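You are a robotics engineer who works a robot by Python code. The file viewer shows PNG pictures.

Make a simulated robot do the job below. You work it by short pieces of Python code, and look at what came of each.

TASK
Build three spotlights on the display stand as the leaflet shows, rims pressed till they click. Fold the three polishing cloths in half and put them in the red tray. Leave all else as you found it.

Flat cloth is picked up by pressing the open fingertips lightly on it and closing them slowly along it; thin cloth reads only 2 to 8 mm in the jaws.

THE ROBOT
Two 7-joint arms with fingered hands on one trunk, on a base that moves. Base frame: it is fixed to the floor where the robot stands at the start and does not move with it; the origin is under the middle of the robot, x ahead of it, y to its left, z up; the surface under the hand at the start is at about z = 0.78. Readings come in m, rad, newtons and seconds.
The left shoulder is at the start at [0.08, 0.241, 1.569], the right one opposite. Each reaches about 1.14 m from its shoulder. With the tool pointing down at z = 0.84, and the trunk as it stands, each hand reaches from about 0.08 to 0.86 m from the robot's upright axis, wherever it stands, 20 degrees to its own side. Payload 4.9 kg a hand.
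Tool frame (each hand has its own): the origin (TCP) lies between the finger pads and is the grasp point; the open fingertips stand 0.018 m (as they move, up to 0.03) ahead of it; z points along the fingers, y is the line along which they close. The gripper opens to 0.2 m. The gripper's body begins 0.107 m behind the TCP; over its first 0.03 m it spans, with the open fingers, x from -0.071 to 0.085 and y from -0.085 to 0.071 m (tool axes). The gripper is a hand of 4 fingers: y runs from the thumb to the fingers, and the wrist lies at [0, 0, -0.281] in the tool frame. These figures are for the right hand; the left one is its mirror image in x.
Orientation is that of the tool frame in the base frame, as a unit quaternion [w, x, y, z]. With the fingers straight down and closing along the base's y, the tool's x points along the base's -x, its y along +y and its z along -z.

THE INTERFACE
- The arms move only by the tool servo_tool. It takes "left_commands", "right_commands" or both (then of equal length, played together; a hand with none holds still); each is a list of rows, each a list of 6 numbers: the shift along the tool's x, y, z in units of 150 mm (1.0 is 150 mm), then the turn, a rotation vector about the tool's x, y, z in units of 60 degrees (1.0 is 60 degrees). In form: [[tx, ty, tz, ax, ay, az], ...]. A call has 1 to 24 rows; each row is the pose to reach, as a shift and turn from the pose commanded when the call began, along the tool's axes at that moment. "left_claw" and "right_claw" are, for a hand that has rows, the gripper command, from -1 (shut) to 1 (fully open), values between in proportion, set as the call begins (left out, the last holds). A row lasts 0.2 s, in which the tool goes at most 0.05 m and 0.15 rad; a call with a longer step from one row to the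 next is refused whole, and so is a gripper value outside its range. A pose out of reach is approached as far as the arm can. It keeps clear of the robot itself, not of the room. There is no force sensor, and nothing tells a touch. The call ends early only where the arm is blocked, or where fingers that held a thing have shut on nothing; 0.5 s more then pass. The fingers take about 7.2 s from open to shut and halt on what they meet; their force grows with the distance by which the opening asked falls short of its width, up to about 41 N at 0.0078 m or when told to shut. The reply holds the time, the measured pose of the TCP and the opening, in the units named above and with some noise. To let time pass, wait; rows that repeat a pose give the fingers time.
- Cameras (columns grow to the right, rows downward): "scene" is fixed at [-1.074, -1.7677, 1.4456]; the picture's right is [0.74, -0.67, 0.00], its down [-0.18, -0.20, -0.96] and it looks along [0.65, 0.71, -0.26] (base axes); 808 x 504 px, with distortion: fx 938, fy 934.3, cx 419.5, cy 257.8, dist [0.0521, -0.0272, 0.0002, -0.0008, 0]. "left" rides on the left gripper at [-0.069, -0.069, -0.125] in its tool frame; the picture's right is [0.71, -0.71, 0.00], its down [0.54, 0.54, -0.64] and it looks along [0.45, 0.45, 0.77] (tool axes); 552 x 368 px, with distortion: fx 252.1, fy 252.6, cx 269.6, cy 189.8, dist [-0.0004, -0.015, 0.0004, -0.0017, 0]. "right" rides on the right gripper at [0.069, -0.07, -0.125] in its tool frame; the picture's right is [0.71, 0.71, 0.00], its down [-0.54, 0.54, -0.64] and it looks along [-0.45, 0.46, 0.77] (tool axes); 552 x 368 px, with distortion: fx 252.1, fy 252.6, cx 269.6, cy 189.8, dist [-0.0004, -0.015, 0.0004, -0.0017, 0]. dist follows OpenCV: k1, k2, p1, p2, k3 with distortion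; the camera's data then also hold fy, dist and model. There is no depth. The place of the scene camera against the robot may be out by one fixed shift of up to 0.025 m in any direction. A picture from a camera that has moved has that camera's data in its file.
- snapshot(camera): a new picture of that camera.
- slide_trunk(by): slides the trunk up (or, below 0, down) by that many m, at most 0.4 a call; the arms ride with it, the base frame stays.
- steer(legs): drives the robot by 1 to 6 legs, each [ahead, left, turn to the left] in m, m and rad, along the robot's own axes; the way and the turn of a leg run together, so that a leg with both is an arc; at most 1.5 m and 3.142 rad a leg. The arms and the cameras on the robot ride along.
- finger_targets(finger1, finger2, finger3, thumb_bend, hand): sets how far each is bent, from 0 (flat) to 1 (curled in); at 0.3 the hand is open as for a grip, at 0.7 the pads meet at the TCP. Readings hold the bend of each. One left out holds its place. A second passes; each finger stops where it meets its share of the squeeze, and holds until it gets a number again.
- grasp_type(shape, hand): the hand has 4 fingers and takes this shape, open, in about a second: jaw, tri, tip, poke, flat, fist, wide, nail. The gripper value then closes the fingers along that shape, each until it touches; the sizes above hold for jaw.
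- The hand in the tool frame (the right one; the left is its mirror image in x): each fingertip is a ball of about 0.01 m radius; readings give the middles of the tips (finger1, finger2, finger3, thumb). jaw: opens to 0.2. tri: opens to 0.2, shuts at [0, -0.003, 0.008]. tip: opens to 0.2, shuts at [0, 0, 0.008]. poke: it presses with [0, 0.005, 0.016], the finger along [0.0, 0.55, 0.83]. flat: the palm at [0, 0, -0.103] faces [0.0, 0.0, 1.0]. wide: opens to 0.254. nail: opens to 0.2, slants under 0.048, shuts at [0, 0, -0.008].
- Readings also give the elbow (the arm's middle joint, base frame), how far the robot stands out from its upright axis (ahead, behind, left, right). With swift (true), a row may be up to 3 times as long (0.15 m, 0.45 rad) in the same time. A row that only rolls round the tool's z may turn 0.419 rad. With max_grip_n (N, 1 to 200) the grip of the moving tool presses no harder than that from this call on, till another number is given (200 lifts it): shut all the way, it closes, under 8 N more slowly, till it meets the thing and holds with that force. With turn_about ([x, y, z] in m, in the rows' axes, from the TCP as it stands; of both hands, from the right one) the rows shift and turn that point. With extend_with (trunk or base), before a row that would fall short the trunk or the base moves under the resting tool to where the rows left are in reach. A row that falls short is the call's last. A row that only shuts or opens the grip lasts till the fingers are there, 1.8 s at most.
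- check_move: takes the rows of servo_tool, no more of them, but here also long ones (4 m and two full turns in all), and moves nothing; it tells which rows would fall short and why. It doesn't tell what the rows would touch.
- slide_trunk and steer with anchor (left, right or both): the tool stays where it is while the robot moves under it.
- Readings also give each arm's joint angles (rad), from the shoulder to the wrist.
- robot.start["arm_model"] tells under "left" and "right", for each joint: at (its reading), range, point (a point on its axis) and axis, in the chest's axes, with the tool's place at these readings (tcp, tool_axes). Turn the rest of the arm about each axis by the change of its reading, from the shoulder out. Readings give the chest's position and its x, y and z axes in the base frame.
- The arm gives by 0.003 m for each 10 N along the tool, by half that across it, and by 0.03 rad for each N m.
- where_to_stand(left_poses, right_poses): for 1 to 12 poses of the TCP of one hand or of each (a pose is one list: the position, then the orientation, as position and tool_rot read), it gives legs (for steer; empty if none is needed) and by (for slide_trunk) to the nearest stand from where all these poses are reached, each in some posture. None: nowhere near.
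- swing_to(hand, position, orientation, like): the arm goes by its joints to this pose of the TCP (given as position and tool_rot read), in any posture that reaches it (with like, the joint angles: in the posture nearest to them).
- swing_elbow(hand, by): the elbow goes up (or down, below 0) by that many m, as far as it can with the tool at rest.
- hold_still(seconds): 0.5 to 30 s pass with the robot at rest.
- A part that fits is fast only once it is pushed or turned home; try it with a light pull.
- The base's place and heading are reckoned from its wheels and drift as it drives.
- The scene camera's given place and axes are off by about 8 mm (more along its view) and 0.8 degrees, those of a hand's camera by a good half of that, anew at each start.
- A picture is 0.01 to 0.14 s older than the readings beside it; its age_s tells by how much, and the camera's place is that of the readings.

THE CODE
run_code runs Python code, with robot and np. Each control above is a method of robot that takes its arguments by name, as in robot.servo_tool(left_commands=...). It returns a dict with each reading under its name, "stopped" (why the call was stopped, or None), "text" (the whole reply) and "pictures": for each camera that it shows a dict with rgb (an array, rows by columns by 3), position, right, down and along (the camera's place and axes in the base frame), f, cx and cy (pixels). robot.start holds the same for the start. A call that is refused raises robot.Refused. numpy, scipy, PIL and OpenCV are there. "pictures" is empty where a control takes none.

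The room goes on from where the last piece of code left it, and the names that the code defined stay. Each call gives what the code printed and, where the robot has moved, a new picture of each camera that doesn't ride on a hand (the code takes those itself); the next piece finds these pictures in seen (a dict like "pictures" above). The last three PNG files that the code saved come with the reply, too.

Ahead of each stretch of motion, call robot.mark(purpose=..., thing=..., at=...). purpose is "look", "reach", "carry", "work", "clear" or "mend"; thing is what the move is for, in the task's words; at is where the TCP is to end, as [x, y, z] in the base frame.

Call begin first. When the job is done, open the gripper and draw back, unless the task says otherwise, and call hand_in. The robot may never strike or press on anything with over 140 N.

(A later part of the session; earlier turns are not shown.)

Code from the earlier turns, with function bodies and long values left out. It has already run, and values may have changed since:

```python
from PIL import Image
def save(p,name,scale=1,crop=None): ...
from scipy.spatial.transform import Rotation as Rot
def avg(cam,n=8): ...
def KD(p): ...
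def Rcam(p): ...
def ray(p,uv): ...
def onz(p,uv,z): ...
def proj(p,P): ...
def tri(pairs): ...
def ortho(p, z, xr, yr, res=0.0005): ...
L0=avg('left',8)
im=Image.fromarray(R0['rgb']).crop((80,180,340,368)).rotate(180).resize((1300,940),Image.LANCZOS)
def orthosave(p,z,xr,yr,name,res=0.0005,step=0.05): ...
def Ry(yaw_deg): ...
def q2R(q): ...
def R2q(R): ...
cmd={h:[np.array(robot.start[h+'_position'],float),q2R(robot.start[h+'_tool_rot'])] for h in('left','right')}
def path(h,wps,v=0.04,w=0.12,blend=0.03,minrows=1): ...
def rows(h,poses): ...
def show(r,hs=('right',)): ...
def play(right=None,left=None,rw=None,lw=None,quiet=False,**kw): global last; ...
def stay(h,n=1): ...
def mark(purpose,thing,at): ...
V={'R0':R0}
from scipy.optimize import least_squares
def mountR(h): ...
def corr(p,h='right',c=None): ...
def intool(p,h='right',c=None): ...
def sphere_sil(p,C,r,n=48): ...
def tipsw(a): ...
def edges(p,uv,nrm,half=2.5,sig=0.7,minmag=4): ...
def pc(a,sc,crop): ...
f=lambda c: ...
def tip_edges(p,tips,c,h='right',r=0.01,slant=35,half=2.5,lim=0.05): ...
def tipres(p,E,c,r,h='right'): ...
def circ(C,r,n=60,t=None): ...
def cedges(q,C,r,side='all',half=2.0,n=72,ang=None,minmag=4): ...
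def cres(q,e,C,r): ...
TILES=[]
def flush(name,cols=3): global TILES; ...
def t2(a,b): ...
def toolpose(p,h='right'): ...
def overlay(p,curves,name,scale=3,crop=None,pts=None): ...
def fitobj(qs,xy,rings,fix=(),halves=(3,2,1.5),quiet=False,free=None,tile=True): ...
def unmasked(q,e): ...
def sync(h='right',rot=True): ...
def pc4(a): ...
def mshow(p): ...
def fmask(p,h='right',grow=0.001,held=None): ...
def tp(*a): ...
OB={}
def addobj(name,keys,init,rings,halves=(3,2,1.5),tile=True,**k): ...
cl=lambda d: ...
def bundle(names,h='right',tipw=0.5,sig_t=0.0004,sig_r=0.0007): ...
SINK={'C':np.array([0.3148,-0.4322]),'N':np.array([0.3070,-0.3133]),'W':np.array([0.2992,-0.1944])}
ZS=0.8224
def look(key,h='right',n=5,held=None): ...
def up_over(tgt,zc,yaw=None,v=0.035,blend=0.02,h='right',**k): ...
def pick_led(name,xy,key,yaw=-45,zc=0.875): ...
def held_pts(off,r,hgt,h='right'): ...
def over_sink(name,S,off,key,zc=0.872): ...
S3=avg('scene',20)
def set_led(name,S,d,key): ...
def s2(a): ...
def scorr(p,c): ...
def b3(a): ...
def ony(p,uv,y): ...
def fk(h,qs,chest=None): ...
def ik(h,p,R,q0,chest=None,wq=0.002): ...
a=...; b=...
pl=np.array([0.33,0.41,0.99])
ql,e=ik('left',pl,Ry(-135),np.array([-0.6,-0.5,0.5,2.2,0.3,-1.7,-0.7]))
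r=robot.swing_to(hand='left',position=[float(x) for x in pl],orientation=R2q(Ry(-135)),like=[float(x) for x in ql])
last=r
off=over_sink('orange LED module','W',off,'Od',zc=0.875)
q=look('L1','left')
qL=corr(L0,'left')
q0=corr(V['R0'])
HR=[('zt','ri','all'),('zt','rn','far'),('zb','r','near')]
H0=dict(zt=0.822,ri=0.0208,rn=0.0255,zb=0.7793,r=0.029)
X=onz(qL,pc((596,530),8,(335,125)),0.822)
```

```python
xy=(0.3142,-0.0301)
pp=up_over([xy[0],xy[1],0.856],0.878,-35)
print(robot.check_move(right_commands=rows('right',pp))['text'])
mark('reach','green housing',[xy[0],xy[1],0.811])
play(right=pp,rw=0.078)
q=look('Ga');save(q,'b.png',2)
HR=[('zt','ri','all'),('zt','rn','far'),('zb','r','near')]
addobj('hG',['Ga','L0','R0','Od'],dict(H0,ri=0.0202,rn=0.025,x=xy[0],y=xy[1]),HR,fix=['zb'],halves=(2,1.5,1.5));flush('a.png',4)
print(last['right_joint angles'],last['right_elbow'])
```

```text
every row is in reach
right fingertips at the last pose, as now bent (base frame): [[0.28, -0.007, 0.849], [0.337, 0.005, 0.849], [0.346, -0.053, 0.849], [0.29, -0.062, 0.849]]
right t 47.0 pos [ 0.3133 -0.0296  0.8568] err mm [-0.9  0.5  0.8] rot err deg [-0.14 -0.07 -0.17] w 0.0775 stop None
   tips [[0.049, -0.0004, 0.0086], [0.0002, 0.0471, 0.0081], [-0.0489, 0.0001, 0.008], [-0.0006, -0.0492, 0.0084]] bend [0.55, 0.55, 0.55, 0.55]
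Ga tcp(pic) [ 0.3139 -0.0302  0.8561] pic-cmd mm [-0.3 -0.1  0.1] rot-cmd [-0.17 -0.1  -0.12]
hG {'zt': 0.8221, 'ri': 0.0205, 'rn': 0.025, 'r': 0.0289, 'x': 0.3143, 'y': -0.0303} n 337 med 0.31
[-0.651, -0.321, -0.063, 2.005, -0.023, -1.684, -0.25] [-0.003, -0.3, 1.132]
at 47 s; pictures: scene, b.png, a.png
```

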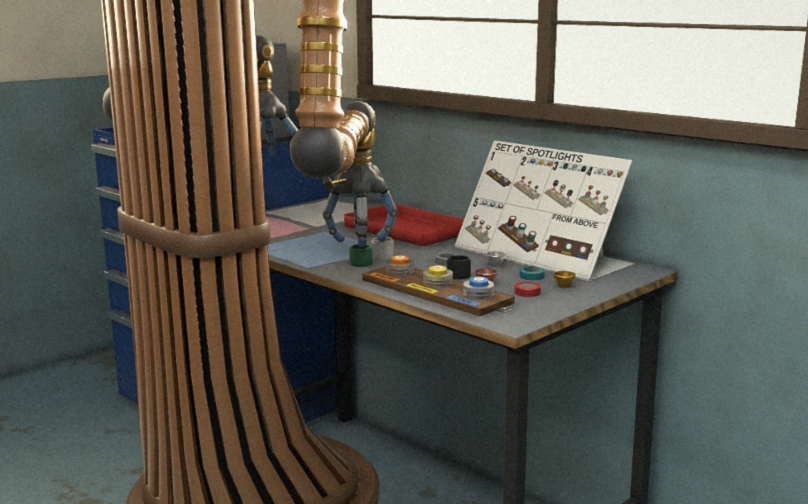

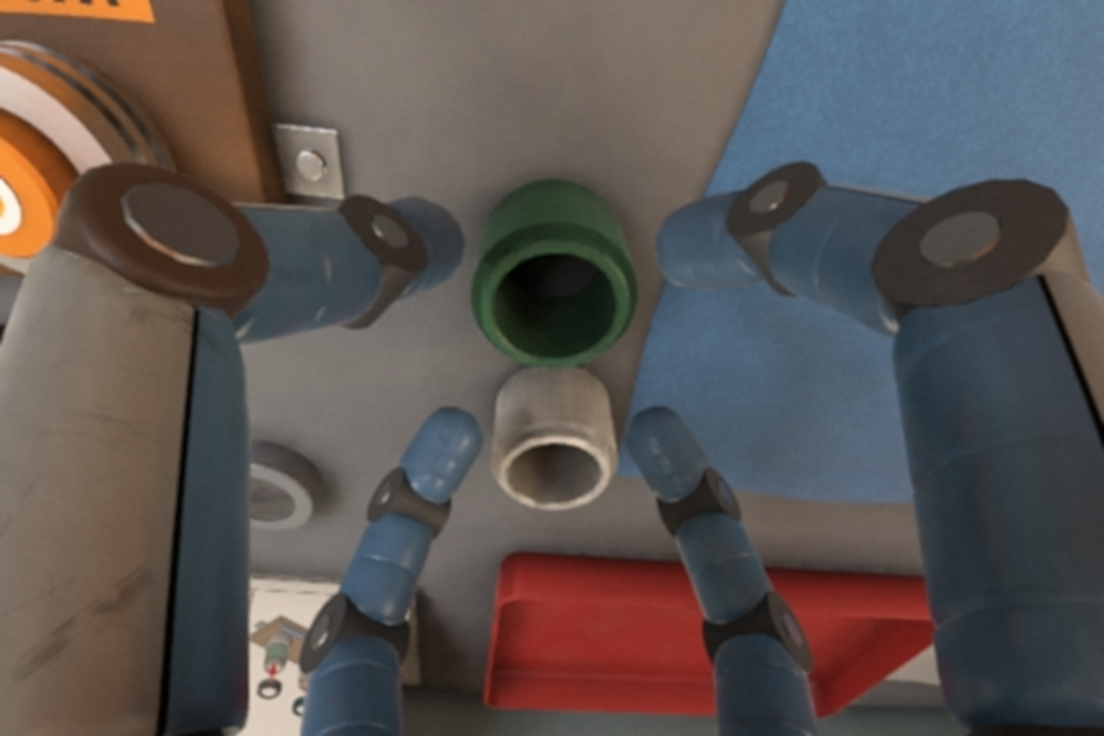

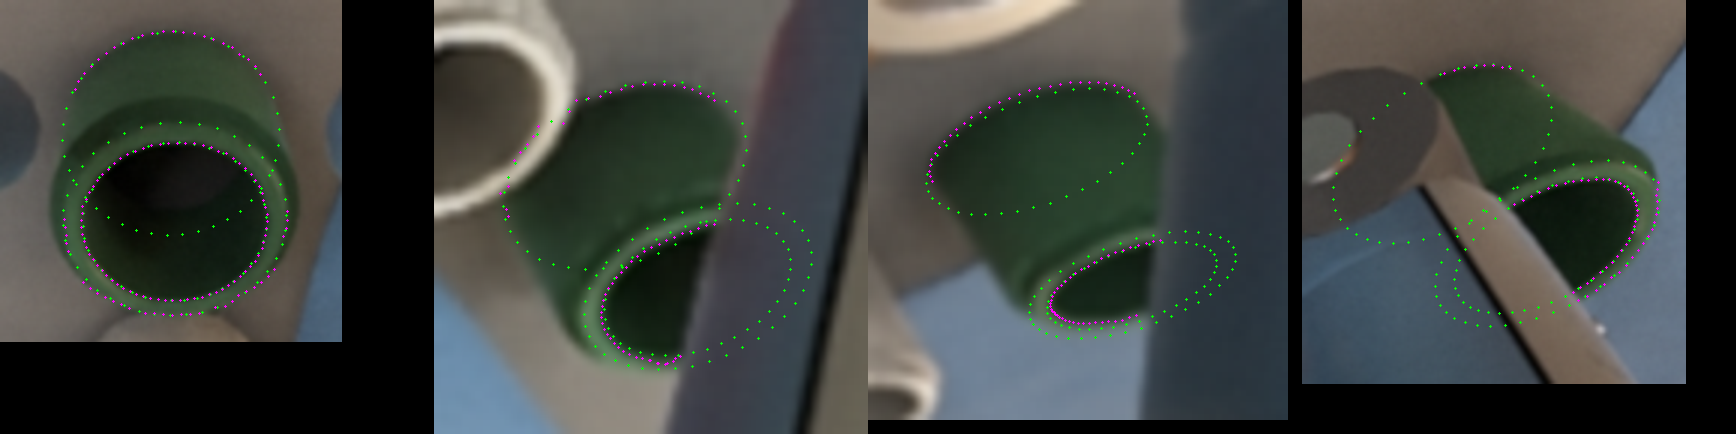

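```python
def camin(q,pose):
    # camera expressed in the part's frame (origin: bottom centre, z: axis)
    R=Rot.from_rotvec([pose[3],pose[4],0]).as_matrix();o=dict(q)
    o['position']=R.T@(np.array(q['position'])-pose[:3]);o['right'],o['down'],o['along']=Rcam(q)@R;return o
def fit5(qs,pose,rings,halves=(3,2,1.5),tilt=0.03,tile=True,zsig=0.01,quiet=False,minmag=3):
    """rings: (height,radius,side)"""
    x0=np.r_[pose,np.zeros(5-len(pose))].astype(float);x=x0.copy()
    for hf in halves:
        E=[(q,ri,unmasked(q,cedges(camin(q,x),[0,0,ri[0]],ri[1],ri[2],hf,minmag=minmag))) for q in qs for ri in rings]
        f=lambda x:np.concatenate([cres(camin(q,x),e,[0,0,ri[0]],ri[1]) for q,ri,e in E]+[(x[:2]-x0[:2])/0.01,[(x[2]-x0[2])/zsig],x[3:]/tilt])
        s=least_squares(f,x,loss='cauchy',f_scale=0.3,x_scale=[.001]*3+[.02]*2);x=s.x
    if not quiet: print('  part',np.round(x[:3],4),'tilt deg',np.round(np.degrees(x[3:]),1),'n',len(s.fun),'med',np.round(np.median(np.abs(s.fun)),2))
    if tile:
      for q in qs:
        qq=camin(q,x);cs=[circ([0,0,ri[0]],ri[1],40) for ri in rings];uv=proj(qq,np.vstack(cs));m=(uv.max(0)+uv.min(0))/2;hw=int((uv.max(0)-uv.min(0)).max()/2+14)
        crop=(int(m[0])-hw,int(m[1])-hw,int(m[0])+hw,int(m[1])+hw);k=max(2,int(500/(2*hw)))
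        TILES.append(overlay(qq,cs,None,k,crop,np.vstack([e for q_,ri,e in E if q_ is q])))
    return x
HOUS=[(0.0428,0.0205,'all'),(0.0428,0.025,'far'),(0.0,0.0289,'near')]
g=np.array([0.3143,-0.0302,0.812])
play(right=path('right',[(g,None)],v=0.012),quiet=True)
q=look('Gb');x=fit5([q],[g[0],g[1],0.7793],HOUS)
assert np.hypot(*(x[:2]-g[:2]))<0.004
play(right=stay('right'),rw=0.0,max_grip_n=10)
q=look('Gc');x=fit5([q],[g[0]+0.001,g[1]+0.001,0.7793],HOUS)
off=x[:3]-toolpose(V['Gc'])[0];print(off);flush('a.png')
```

```text
Gb tcp(pic) [ 0.3144 -0.0299  0.8122] pic-cmd mm [0.1 0.3 0.2] rot-cmd [-0.19 -0.04 -0.11]
  part [ 0.3146 -0.0306  0.7796] tilt deg [-0.5 -0.3] n 101 med 0.11
right t 49.8 pos [ 0.3137 -0.0294  0.813 ] err mm [-0.6  0.8  1. ] rot err deg [-0.03 -0.11 -0.17] w 0.0526 stop None
   tips [[0.0359, 0.0, 0.0076], [-0.0001, 0.0348, 0.0079], [-0.0347, 0.0001, 0.0073], [0.0007, -0.0355, 0.008]] bend [0.6, 0.6, 0.6, 0.59]
Gc tcp(pic) [ 0.3144 -0.0299  0.8124] pic-cmd mm [0.1 0.3 0.4] rot-cmd [-0.14 -0.09 -0.11]
  part [ 0.3152 -0.0296  0.7803] tilt deg [-0.1 -0.5] n 73 med 0.11
[ 0.00082874  0.00037235 -0.03209114]
at 50 s; pictures: scene, a.png
```

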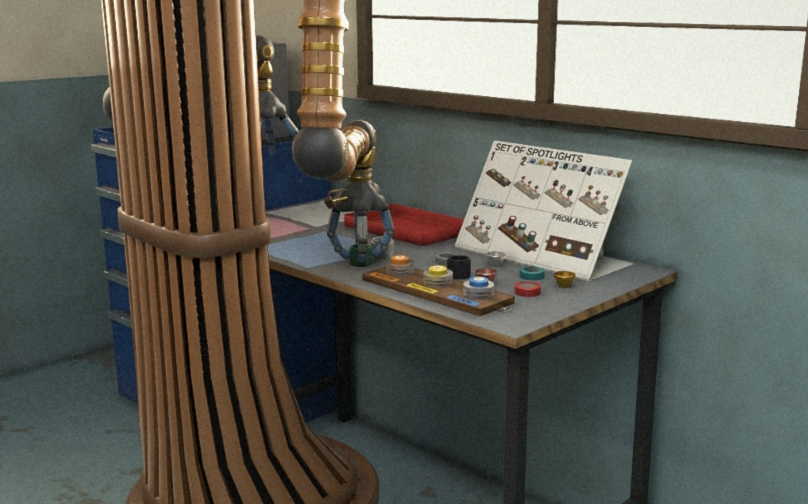

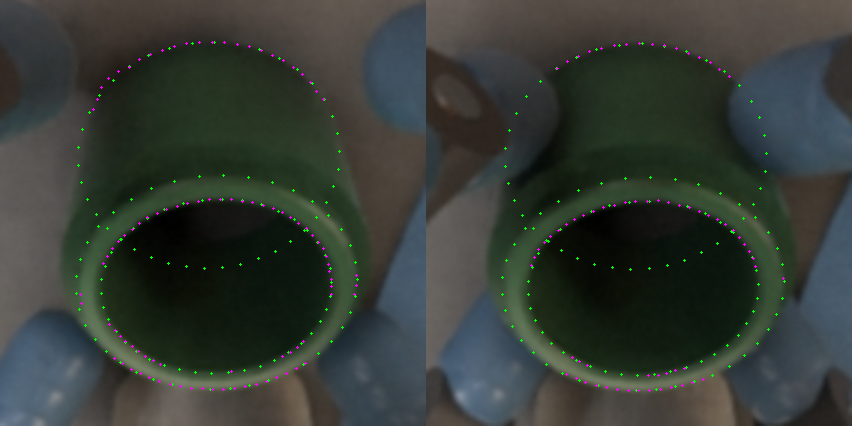

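```python
SINK['C']=np.array([0.3150,-0.4320])
def over_led(name,S,off,key,zc=0.895,zh=0.8405):
    t=np.r_[SINK[S]-off[:2],zh-off[2]]
    mark('carry',name,[t[0],t[1],ZS-off[2]])
    play(right=up_over(t,zc,-45),quiet=True)
    q=look(key);x=fit5([q],cmd['right'][0]+off,HOUS,halves=(2,1.5,1.5),zsig=0.002)
    q['mask']=fmask(V[key],held=np.vstack([circ(x[:3],0.03),circ(x[:3]+[0,0,0.036],0.03),circ(x[:3]+[0,0,0.043],0.026)]))
    s=fitobj([q],dict(x=SINK[S][0],y=SINK[S][1],zt=ZS,r=0.033),[('zt','r','all')],free='xy',halves=(2,1.5))
    off=x[:3]-toolpose(V[key])[0];print('off',off,'sink-part mm',np.round((SINK[S]-x[:2])*1000,1))
    return off,x
off,x=over_led('green housing','C',off,'Gd');flush('a.png');save(V['Gd'],'b.png',2)
```

```text
Gd tcp(pic) [ 0.3143 -0.4328  0.8727] pic-cmd mm [ 0.1 -0.4  0.1] rot-cmd [-0.15 -0.08  0.27]
  part [ 0.3142 -0.4324  0.8416] tilt deg [-0.4  0.2] n 65 med 0.14
{'x': 0.3151, 'y': -0.4321} n 24 med 0.1
off [-6.76092579e-05  3.52692848e-04 -3.10929258e-02] sink-part mm [0.8 0.4]
at 54 s; pictures: scene, a.png, b.png
```

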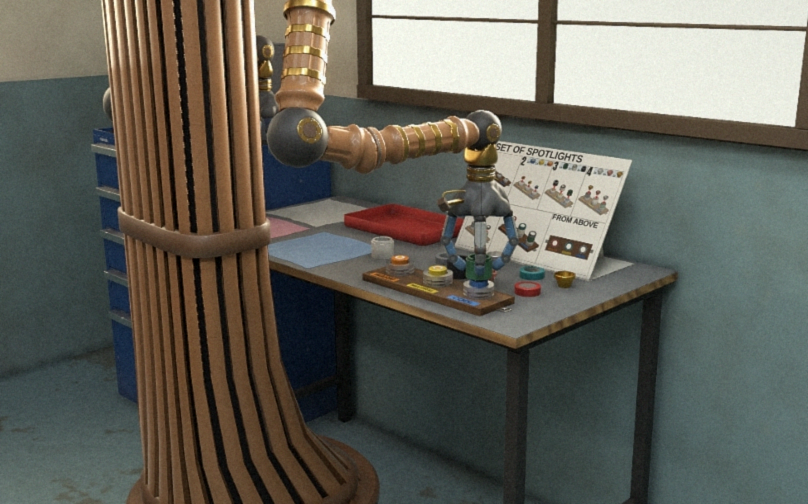

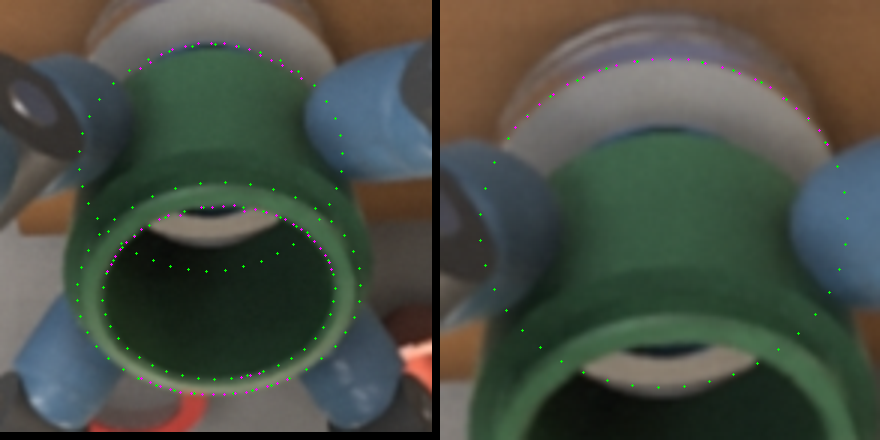

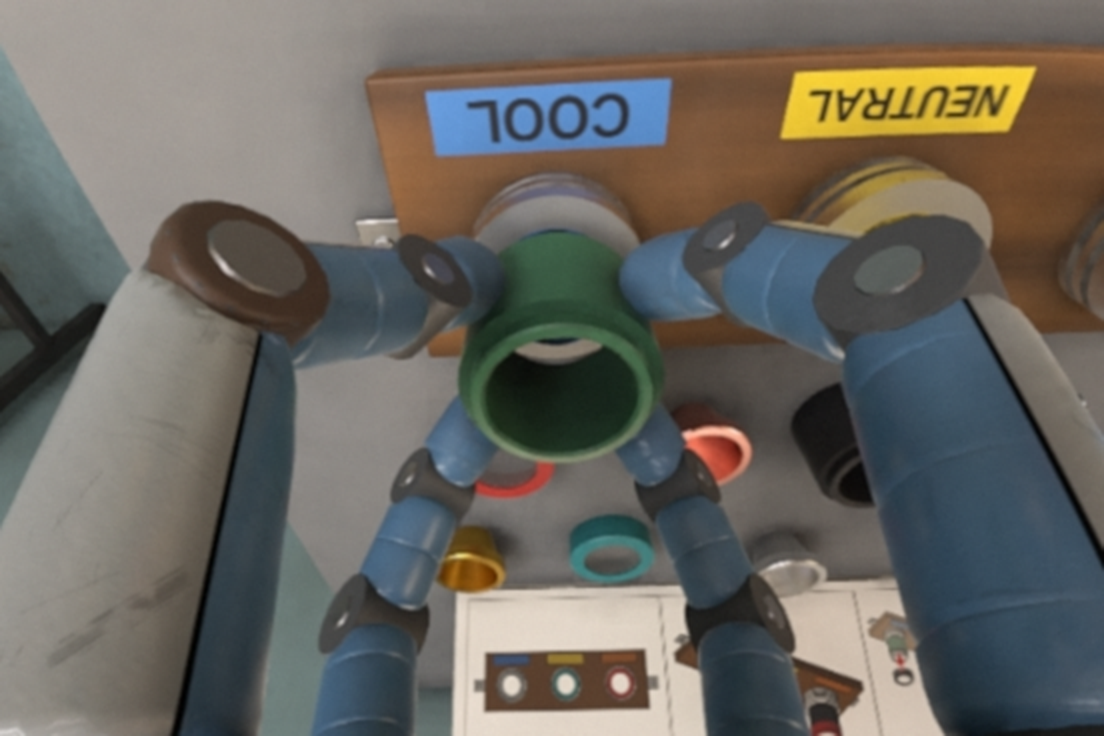

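```python
def set_housing(name,S,d,key,zt=0.8547):
    t=cmd['right'][0]+np.r_[d,0];t[2]=zt
    play(right=path('right',[([t[0],t[1],0.867],Ry(-45)),(t,None)],v=0.005,blend=0.002),quiet=True)
    q=look(key+'e');x=fit5([q],[*SINK[S],ZS],HOUS,halves=(2.5,1.5,1.5),zsig=0.003)
    assert np.hypot(*(SINK[S]-x[:2]))<0.002 and abs(x[2]-ZS)<0.003 and toolpose(V[key+'e'])[0][2]-t[2]<0.0012
    mark('clear',name,t)
    play(right=stay('right'),rw=0.078)
    q=look(key+'f');x=fit5([q],[*SINK[S],ZS],HOUS,halves=(2.5,1.5,1.5),zsig=0.003)
try: set_housing('green housing','C',[0.0003,0.0004],'G')
finally: flush('a.png')
```

```text
Ge tcp(pic) [ 0.3147 -0.4322  0.8551] pic-cmd mm [ 0.3 -0.2  0.4] rot-cmd [-0.09 -0.02 -0.08]
  part [ 0.3161 -0.4315  0.8231] tilt deg [-0.2 -0.4] n 68 med 0.11
right t 56.4 pos [ 0.314  -0.4319  0.8555] err mm [-0.5  0.1  0.8] rot err deg [-0.04 -0.11 -0.03] w 0.0778 stop None
   tips [[0.0494, -0.0006, 0.0078], [-0.0004, 0.0481, 0.0079], [-0.0491, -0.0004, 0.0075], [-0.0002, -0.049, 0.0086]] bend [0.54, 0.55, 0.54, 0.54]
Gf tcp(pic) [ 0.3146 -0.4324  0.8547] pic-cmd mm [ 0.2 -0.4  0. ] rot-cmd [-0.11 -0.03 -0.09]
  part [ 0.3161 -0.4316  0.823 ] tilt deg [-0.3 -0.5] n 89 med 0.11
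at 56 s; pictures: scene, a.png
```

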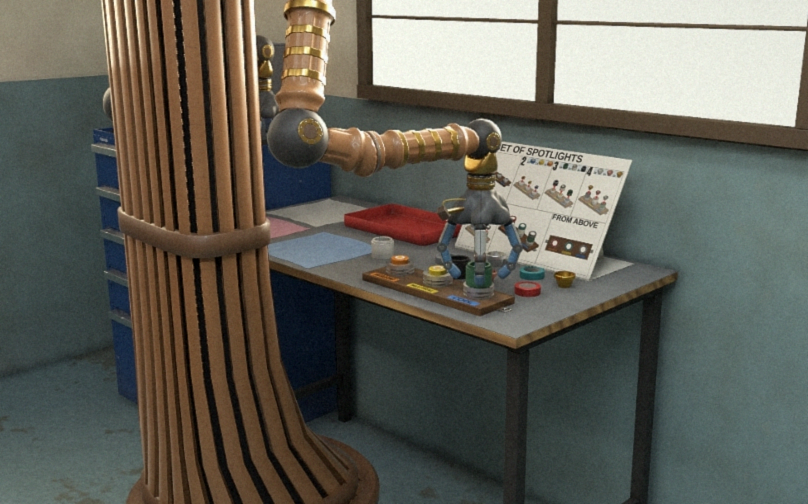

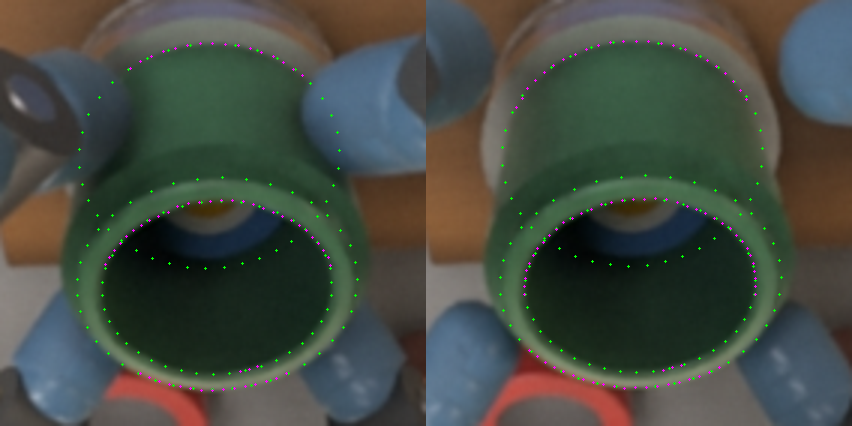

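```python
def pick_housing(name,xy,key,zc=0.905,yaw=-45):
    mark('reach',name,[xy[0],xy[1],0.812])
    play(right=up_over([xy[0],xy[1],0.856],zc,yaw),quiet=True)
    q=look(key+'a');x=fit5([q],[xy[0],xy[1],0.7797],HOUS,zsig=0.0002,tilt=0.002)
    assert np.hypot(*(x[:2]-xy))<0.004
    g=np.array([x[0],x[1],0.812])
    play(right=path('right',[([g[0],g[1],0.845],None),(g,None)],v=0.012,blend=0.004),quiet=True)
    q=look(key+'b');x=fit5([q],[g[0],g[1],0.7797],HOUS,zsig=0.0005,tilt=0.005)
    assert np.hypot(*(x[:2]-g[:2]))<0.004
    play(right=stay('right'),rw=0.0,max_grip_n=10)
    q=look(key+'c');x=fit5([q],[g[0]+0.0005,g[1]+0.0005,0.7797],HOUS,zsig=0.0005,tilt=0.01)
    off=x[:3]-toolpose(V[key+'c'])[0];print(off);return off
def over_led(name,S,off,key,zc=0.895,zh=0.8405):
    t=np.r_[SINK[S]-off[:2],zh-off[2]]
    mark('carry',name,[t[0],t[1],ZS-off[2]])
    play(right=up_over(t,zc,-45),quiet=True)
    q=look(key);x=fit5([q],toolpose(V[key])[0]+off,HOUS,halves=(2,1.5,1.5),zsig=0.0003)
    q['mask']=fmask(V[key],held=np.vstack([circ(x[:3],0.03),circ(x[:3]+[0,0,0.036],0.03),circ(x[:3]+[0,0,0.043],0.026)]))
    s=fitobj([q],dict(x=SINK[S][0],y=SINK[S][1],zt=ZS,r=0.033),[('zt','r','all')],free='xy',halves=(2,1.5))
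    off=x[:3]-toolpose(V[key])[0];print('off',off,'sink-part mm',np.round((SINK[S]-x[:2])*1000,1))
    return off,x
try:
    off=pick_housing('white housing',(0.3962,-0.0123),'W')
    off,x=over_led('white housing','N',off,'Wd')
finally: flush('a.png')
```

```text
Wa tcp(pic) [ 0.3957 -0.0115  0.8559] pic-cmd mm [-0.5  0.8 -0.1] rot-cmd [-0.19  0.05 -0.11]
  part [ 0.398  -0.0135  0.7797] tilt deg [-0. -0.] n 138 med 0.11
Wb tcp(pic) [ 0.398  -0.0131  0.8123] pic-cmd mm [-0.   0.4  0.3] rot-cmd [-0.15  0.   -0.09]
  part [ 0.3981 -0.0137  0.7796] tilt deg [-0.  -0.3] n 114 med 0.17
right t 63.3 pos [ 0.3971 -0.0125  0.8128] err mm [-0.9  1.   0.8] rot err deg [-0.11  0.04 -0.03] w 0.0532 stop None
   tips [[0.0358, 0.0006, 0.0081], [0.0002, 0.0353, 0.0068], [-0.0351, -0.0001, 0.0085], [-0.0001, -0.0354, 0.0083]] bend [0.6, 0.6, 0.6, 0.59]
Wc tcp(pic) [ 0.3978 -0.0131  0.8121] pic-cmd mm [-0.2  0.3  0.1] rot-cmd [-0.13 -0.02 -0.09]
  part [ 0.3984 -0.0133  0.7803] tilt deg [ 0.3 -0.1] n 81 med 0.19
[ 0.00054649 -0.00016198 -0.03183563]
Wd tcp(pic) [ 0.3067 -0.3127  0.872 ] pic-cmd mm [-0.2 -0.1 -0.3] rot-cmd [-0.07  0.   -0.08]
  part [ 0.3074 -0.3126  0.8404] tilt deg [ 0.4 -0.6] n 79 med 0.11
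{'x': 0.3068, 'y': -0.3118} n 24 med 0.09
off [ 6.65973577e-04  5.31456237e-05 -3.15584778e-02] sink-part mm [ 0.  -0.1]
at 66 s; pictures: scene, a.png
```

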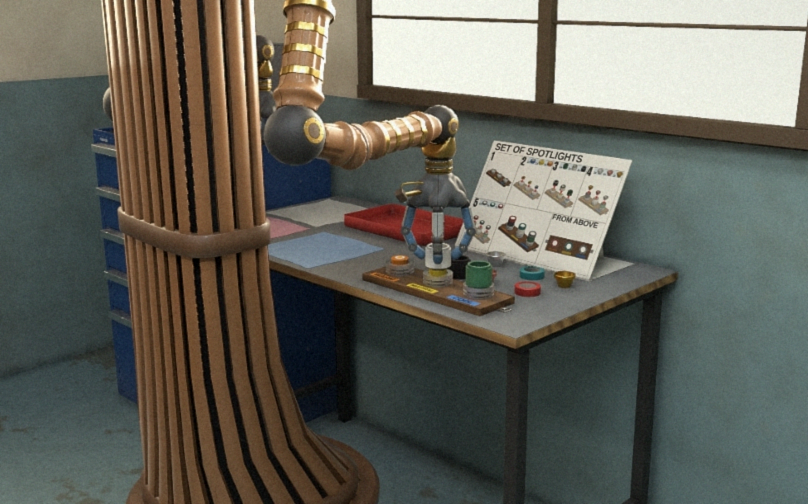

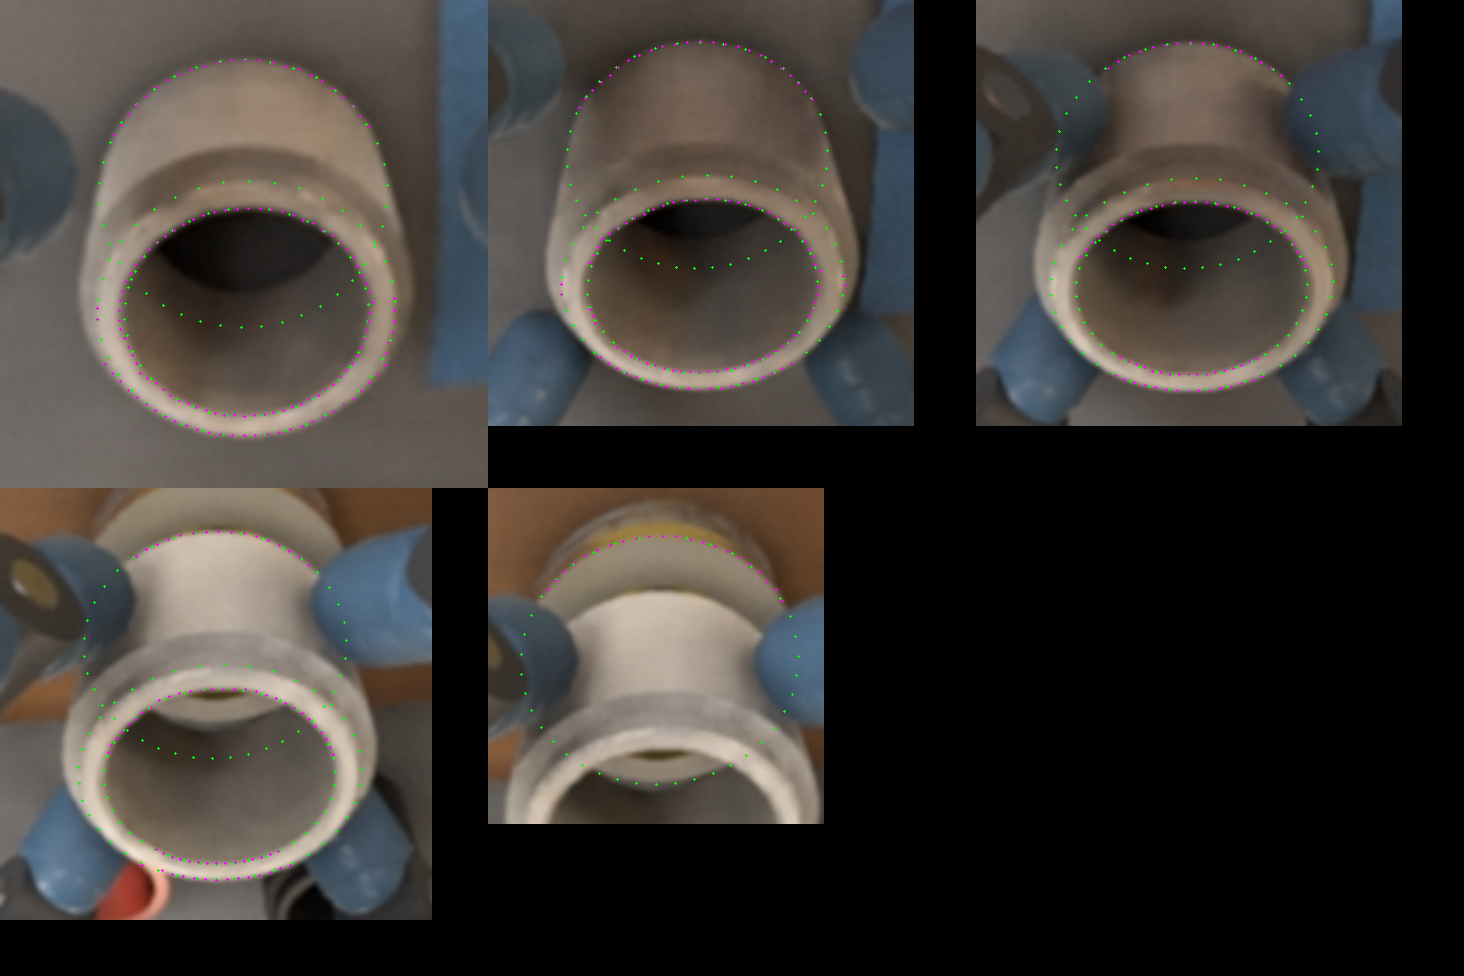

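```python
try: set_housing('white housing','N',[-0.0003,0.0003],'W',zt=0.8545)
finally: flush('a.png')
def tp(*a):
    X,e=tri([(corr(V[k],V[k].get('hand','right')),(np.array(uv)+.5)/2-.5) for k,uv in a]);return np.round(X,4),e
print(tp(('R0',(608,391)),('Gd',(712,456))),tp(('R0',(560,526)),('Yd',(622,608)),('Gd',(792,574))),tp(('R0',(694,531)),('Yd',(798,538)),('Od',(599,541))))
RF=[('zt','ri','all'),('zt','r','far')]
addobj('gold',['R0','R1','R2','R4','Gd'],dict(x=0.5393,y=-0.4828,zt=.809,ri=0.0195,r=.0245),RF,halves=(2,1.5,1.5))
flush('b.png',5)
```

```text
We tcp(pic) [ 0.3064 -0.3128  0.8547] pic-cmd mm [-0.2 -0.5  0.2] rot-cmd [-0.11 -0.04 -0.09]
  part [ 0.3072 -0.3129  0.8231] tilt deg [ 0.2 -0.8] n 80 med 0.1
right t 69.0 pos [ 0.3061 -0.312   0.8553] err mm [-0.5  0.2  0.8] rot err deg [-0.04 -0.11 -0.03] w 0.0773 stop None
   tips [[0.0489, 0.0, 0.0082], [0.0001, 0.0475, 0.0083], [-0.0488, -0.0004, 0.0081], [0.0, -0.0481, 0.0081]] bend [0.55, 0.55, 0.54, 0.55]
Wf tcp(pic) [ 0.3069 -0.3127  0.8545] pic-cmd mm [ 0.3 -0.5 -0. ] rot-cmd [-0.11 -0.04 -0.09]
  part [ 0.308  -0.3127  0.8229] tilt deg [-0.2 -0.6] n 114 med 0.11
(array([ 0.4268, -0.3448,  0.8019]), [array([0.4, 1. ]), array([-1. , -0.8])]) (array([ 0.5435, -0.2635,  0.805 ]), [array([0.5, 0.9]), array([ 0. , -0.8]), array([-1.1, -0.1])]) (array([ 0.4802, -0.1638,  0.7924]), [array([0.2, 0.9]), array([-0.9, -1.2]), array([0.1, 0.1])])
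gold {'x': 0.5414, 'y': -0.4822, 'zt': 0.8083, 'ri': 0.0196, 'r': 0.024} n 394 med 0.2
at 69 s; pictures: scene, a.png
```

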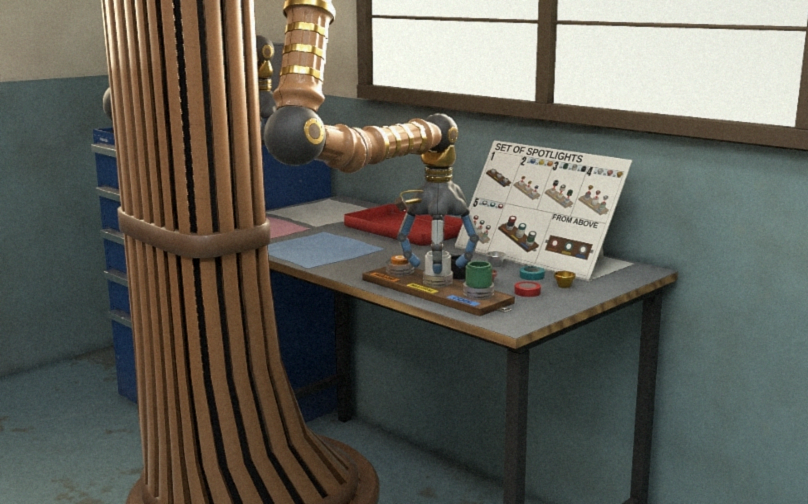

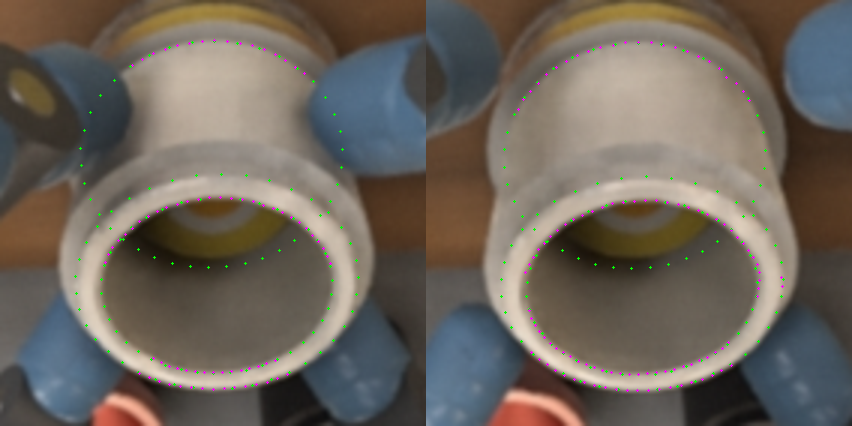

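```python
x=fit5([corr(V[k]) for k in('R0','Yd','Od','Gd')],[0.418,-0.267,0.7797],HOUS,halves=(1.5,1.5,1.5),zsig=0.0002,tilt=0.002,tile=False)
try:
    off=pick_housing('black housing',x[:2],'K',yaw=-36)
    off,x=over_led('black housing','W',off,'Kd',zc=0.888)
finally: flush('a.png')
```

```text
part [ 0.4198 -0.2648  0.7797] tilt deg [-0.  0.] n 261 med 0.36
Ka tcp(pic) [ 0.4192 -0.2651  0.8559] pic-cmd mm [-0.5 -0.4 -0.1] rot-cmd [-0.21  0.06 -0.03]
  part [ 0.4209 -0.2641  0.7796] tilt deg [ 0.  -0.9] n 129 med 0.19
Kb tcp(pic) [ 0.4205 -0.2639  0.8123] pic-cmd mm [-0.3  0.1  0.3] rot-cmd [-0.21  0.01 -0.03]
  part [ 0.4209 -0.264   0.7796] tilt deg [-0.  -0.3] n 106 med 0.11
right t 74.2 pos [ 0.4203 -0.2635  0.8125] err mm [-0.6  0.6  0.5] rot err deg [-0.14 -0.07 -0.  ] w 0.0524 stop None
   tips [[0.0359, -0.0001, 0.0077], [0.0001, 0.0351, 0.0085], [-0.0337, -0.0004, 0.0075], [-0.0003, -0.0355, 0.0085]] bend [0.6, 0.6, 0.6, 0.59]
Kc tcp(pic) [ 0.4209 -0.264   0.8118] pic-cmd mm [ 0.   0.  -0.2] rot-cmd [-0.17 -0.01 -0.03]
  part [ 0.4218 -0.2633  0.7799] tilt deg [-0.1 -0.6] n 74 med 0.1
[ 0.00093708  0.00070673 -0.03192292]
Kd tcp(pic) [ 0.2987 -0.1945  0.8726] pic-cmd mm [-0.2 -0.8  0.1] rot-cmd [-0.25 -0.09 -0.17]
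  part [ 0.2997 -0.1941  0.8406] tilt deg [-0.1 -0.6] n 48 med 0.14
{'x': 0.2999, 'y': -0.1926} n 24 med 0.09
off [ 0.00104091  0.0003968  -0.03191022] sink-part mm [0.1 1.1]
at 76 s; pictures: scene, a.png
```

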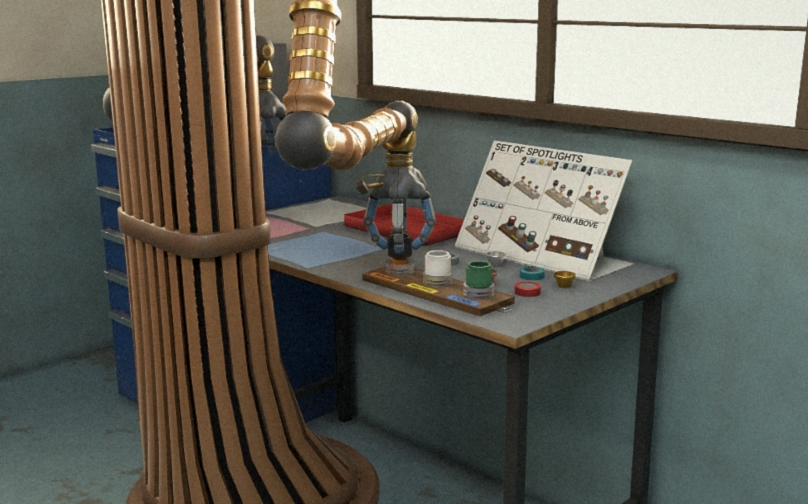

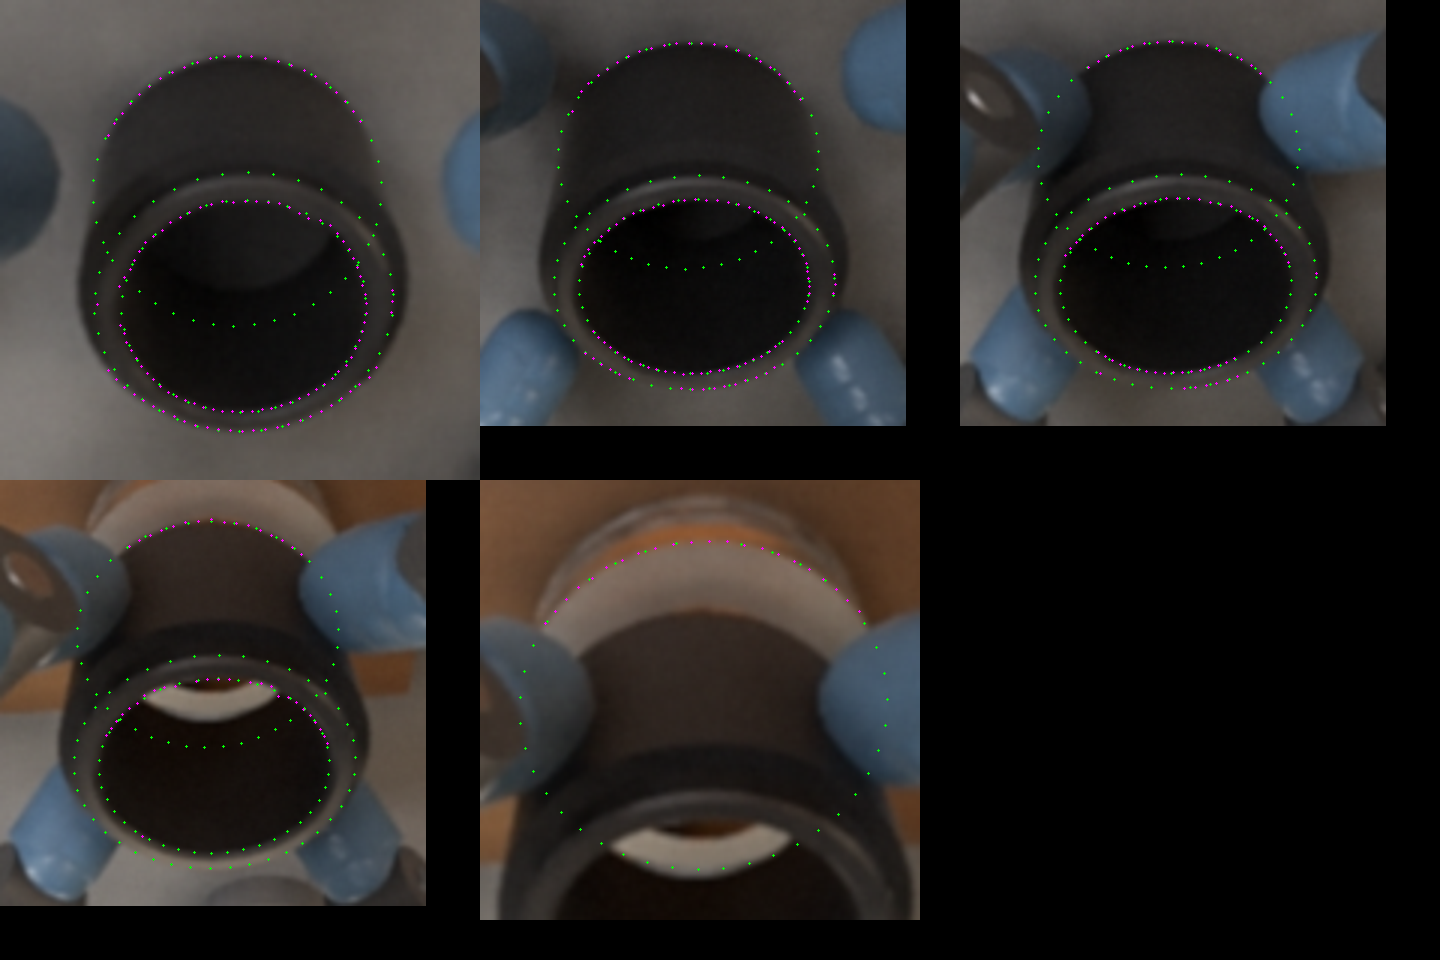

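```python
try: set_housing('black housing','W',[0.0,0.0011],'K',zt=0.8545)
finally: flush('a.png')
save(V['Ka'],'b.png',2)
q=corr(V['R2']);G=OB['gold']
cs=[circ([G['x'],G['y'],z],r_,40) for z,r_ in[(0.8083,0.0243),(0.7795,0.014)]]
a=overlay(q,cs,None,10,(225,240,305,320));q=corr(V['Gd']);b=overlay(q,cs,None,10,(205,245,275,315))
im=Image.new('RGB',(1500,1250));im.paste(a.rotate(180),(0,0));im.paste(b.rotate(180),(800,0))
im.paste(Image.fromarray(S3['rgb']).crop((548,263,584,293)).resize((540,450),Image.BICUBIC),(0,800));im.save('c.png')
```

```text
Ke tcp(pic) [ 0.2984 -0.193   0.855 ] pic-cmd mm [-0.5 -0.4  0.5] rot-cmd [-0.23 -0.06 -0.1 ]
  part [ 0.2983 -0.1927  0.8261] tilt deg [-0.  -1.6] n 63 med 0.19
Traceback (most recent call last):
  File "code36", line 2, in <module>
    try: set_housing('black housing','W',[0.0,0.0011],'K',zt=0.8545)
         ~~~~~~~~~~~^^^^^^^^^^^^^^^^^^^^^^^^^^^^^^^^^^^^^^^^^^^^^^^^
  File "code32", line 6, in set_housing
    assert np.hypot(*(SINK[S]-x[:2]))<0.002 and abs(x[2]-ZS)<0.003 and toolpose(V[key+'e'])[0][2]-t[2]<0.0012
           ^^^^^^^^^^^^^^^^^^^^^^^^^^^^^^^^^^^^^^^^^^^^^^^^^^^^^^^^^^^^^^^^^^^^^^^^^^^^^^^^^^^^^^^^^^^^^^^^^^
AssertionError
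at 78 s; pictures: scene, a.png
```

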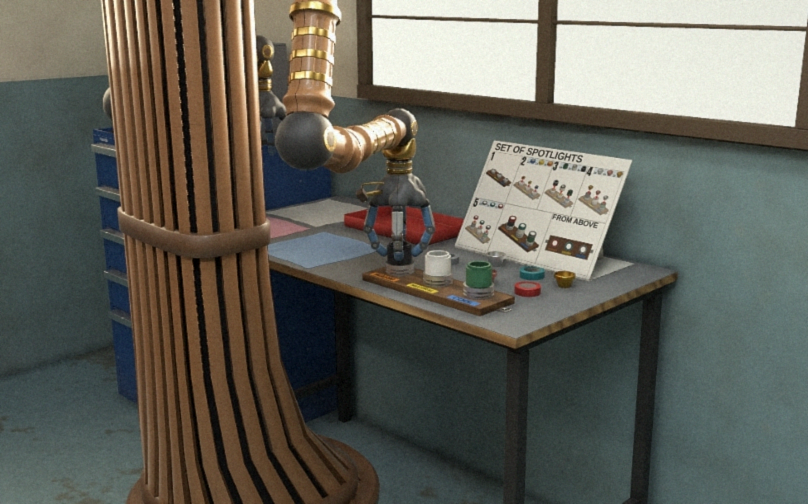

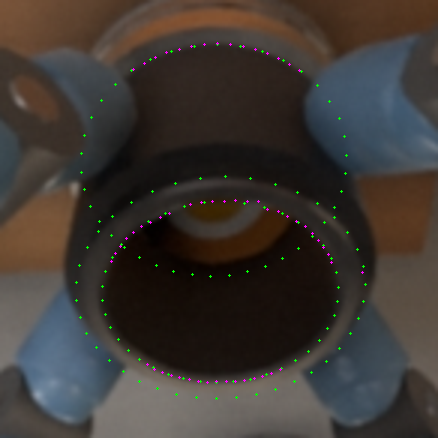

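```python
q=corr(V['Ke']);x=fit5([q],toolpose(V['Ke'])[0]+off,HOUS,halves=(1.0,1.0),zsig=0.002)
x=fit5([corr(V['Kd'])],toolpose(V['Kd'])[0]+off,HOUS,halves=(1.0,1.0),zsig=0.002)
flush('a.png')
save(V['Ka'],'b.png',2)
q=corr(V['R2']);G=OB['gold']
cs=[circ([G['x'],G['y'],z],r_,40) for z,r_ in[(0.8083,0.0243),(0.7795,0.014)]]
a=overlay(q,cs,None,10,(225,240,305,320));q=corr(V['Gd']);b=overlay(q,cs,None,10,(205,245,275,315))
im=Image.new('RGB',(1500,1250));im.paste(a.rotate(180),(0,0));im.paste(b.rotate(180),(800,0))
im.paste(Image.fromarray(S3['rgb']).crop((548,263,584,293)).resize((540,450),Image.BICUBIC),(0,800));im.save('c.png')
```

```text
part [ 0.2993 -0.1925  0.8232] tilt deg [-0.  -0.7] n 50 med 0.09
  part [ 0.2995 -0.1941  0.8412] tilt deg [-0.  -0.7] n 56 med 0.12
at 78 s; pictures: a.png, b.png, c.png
```

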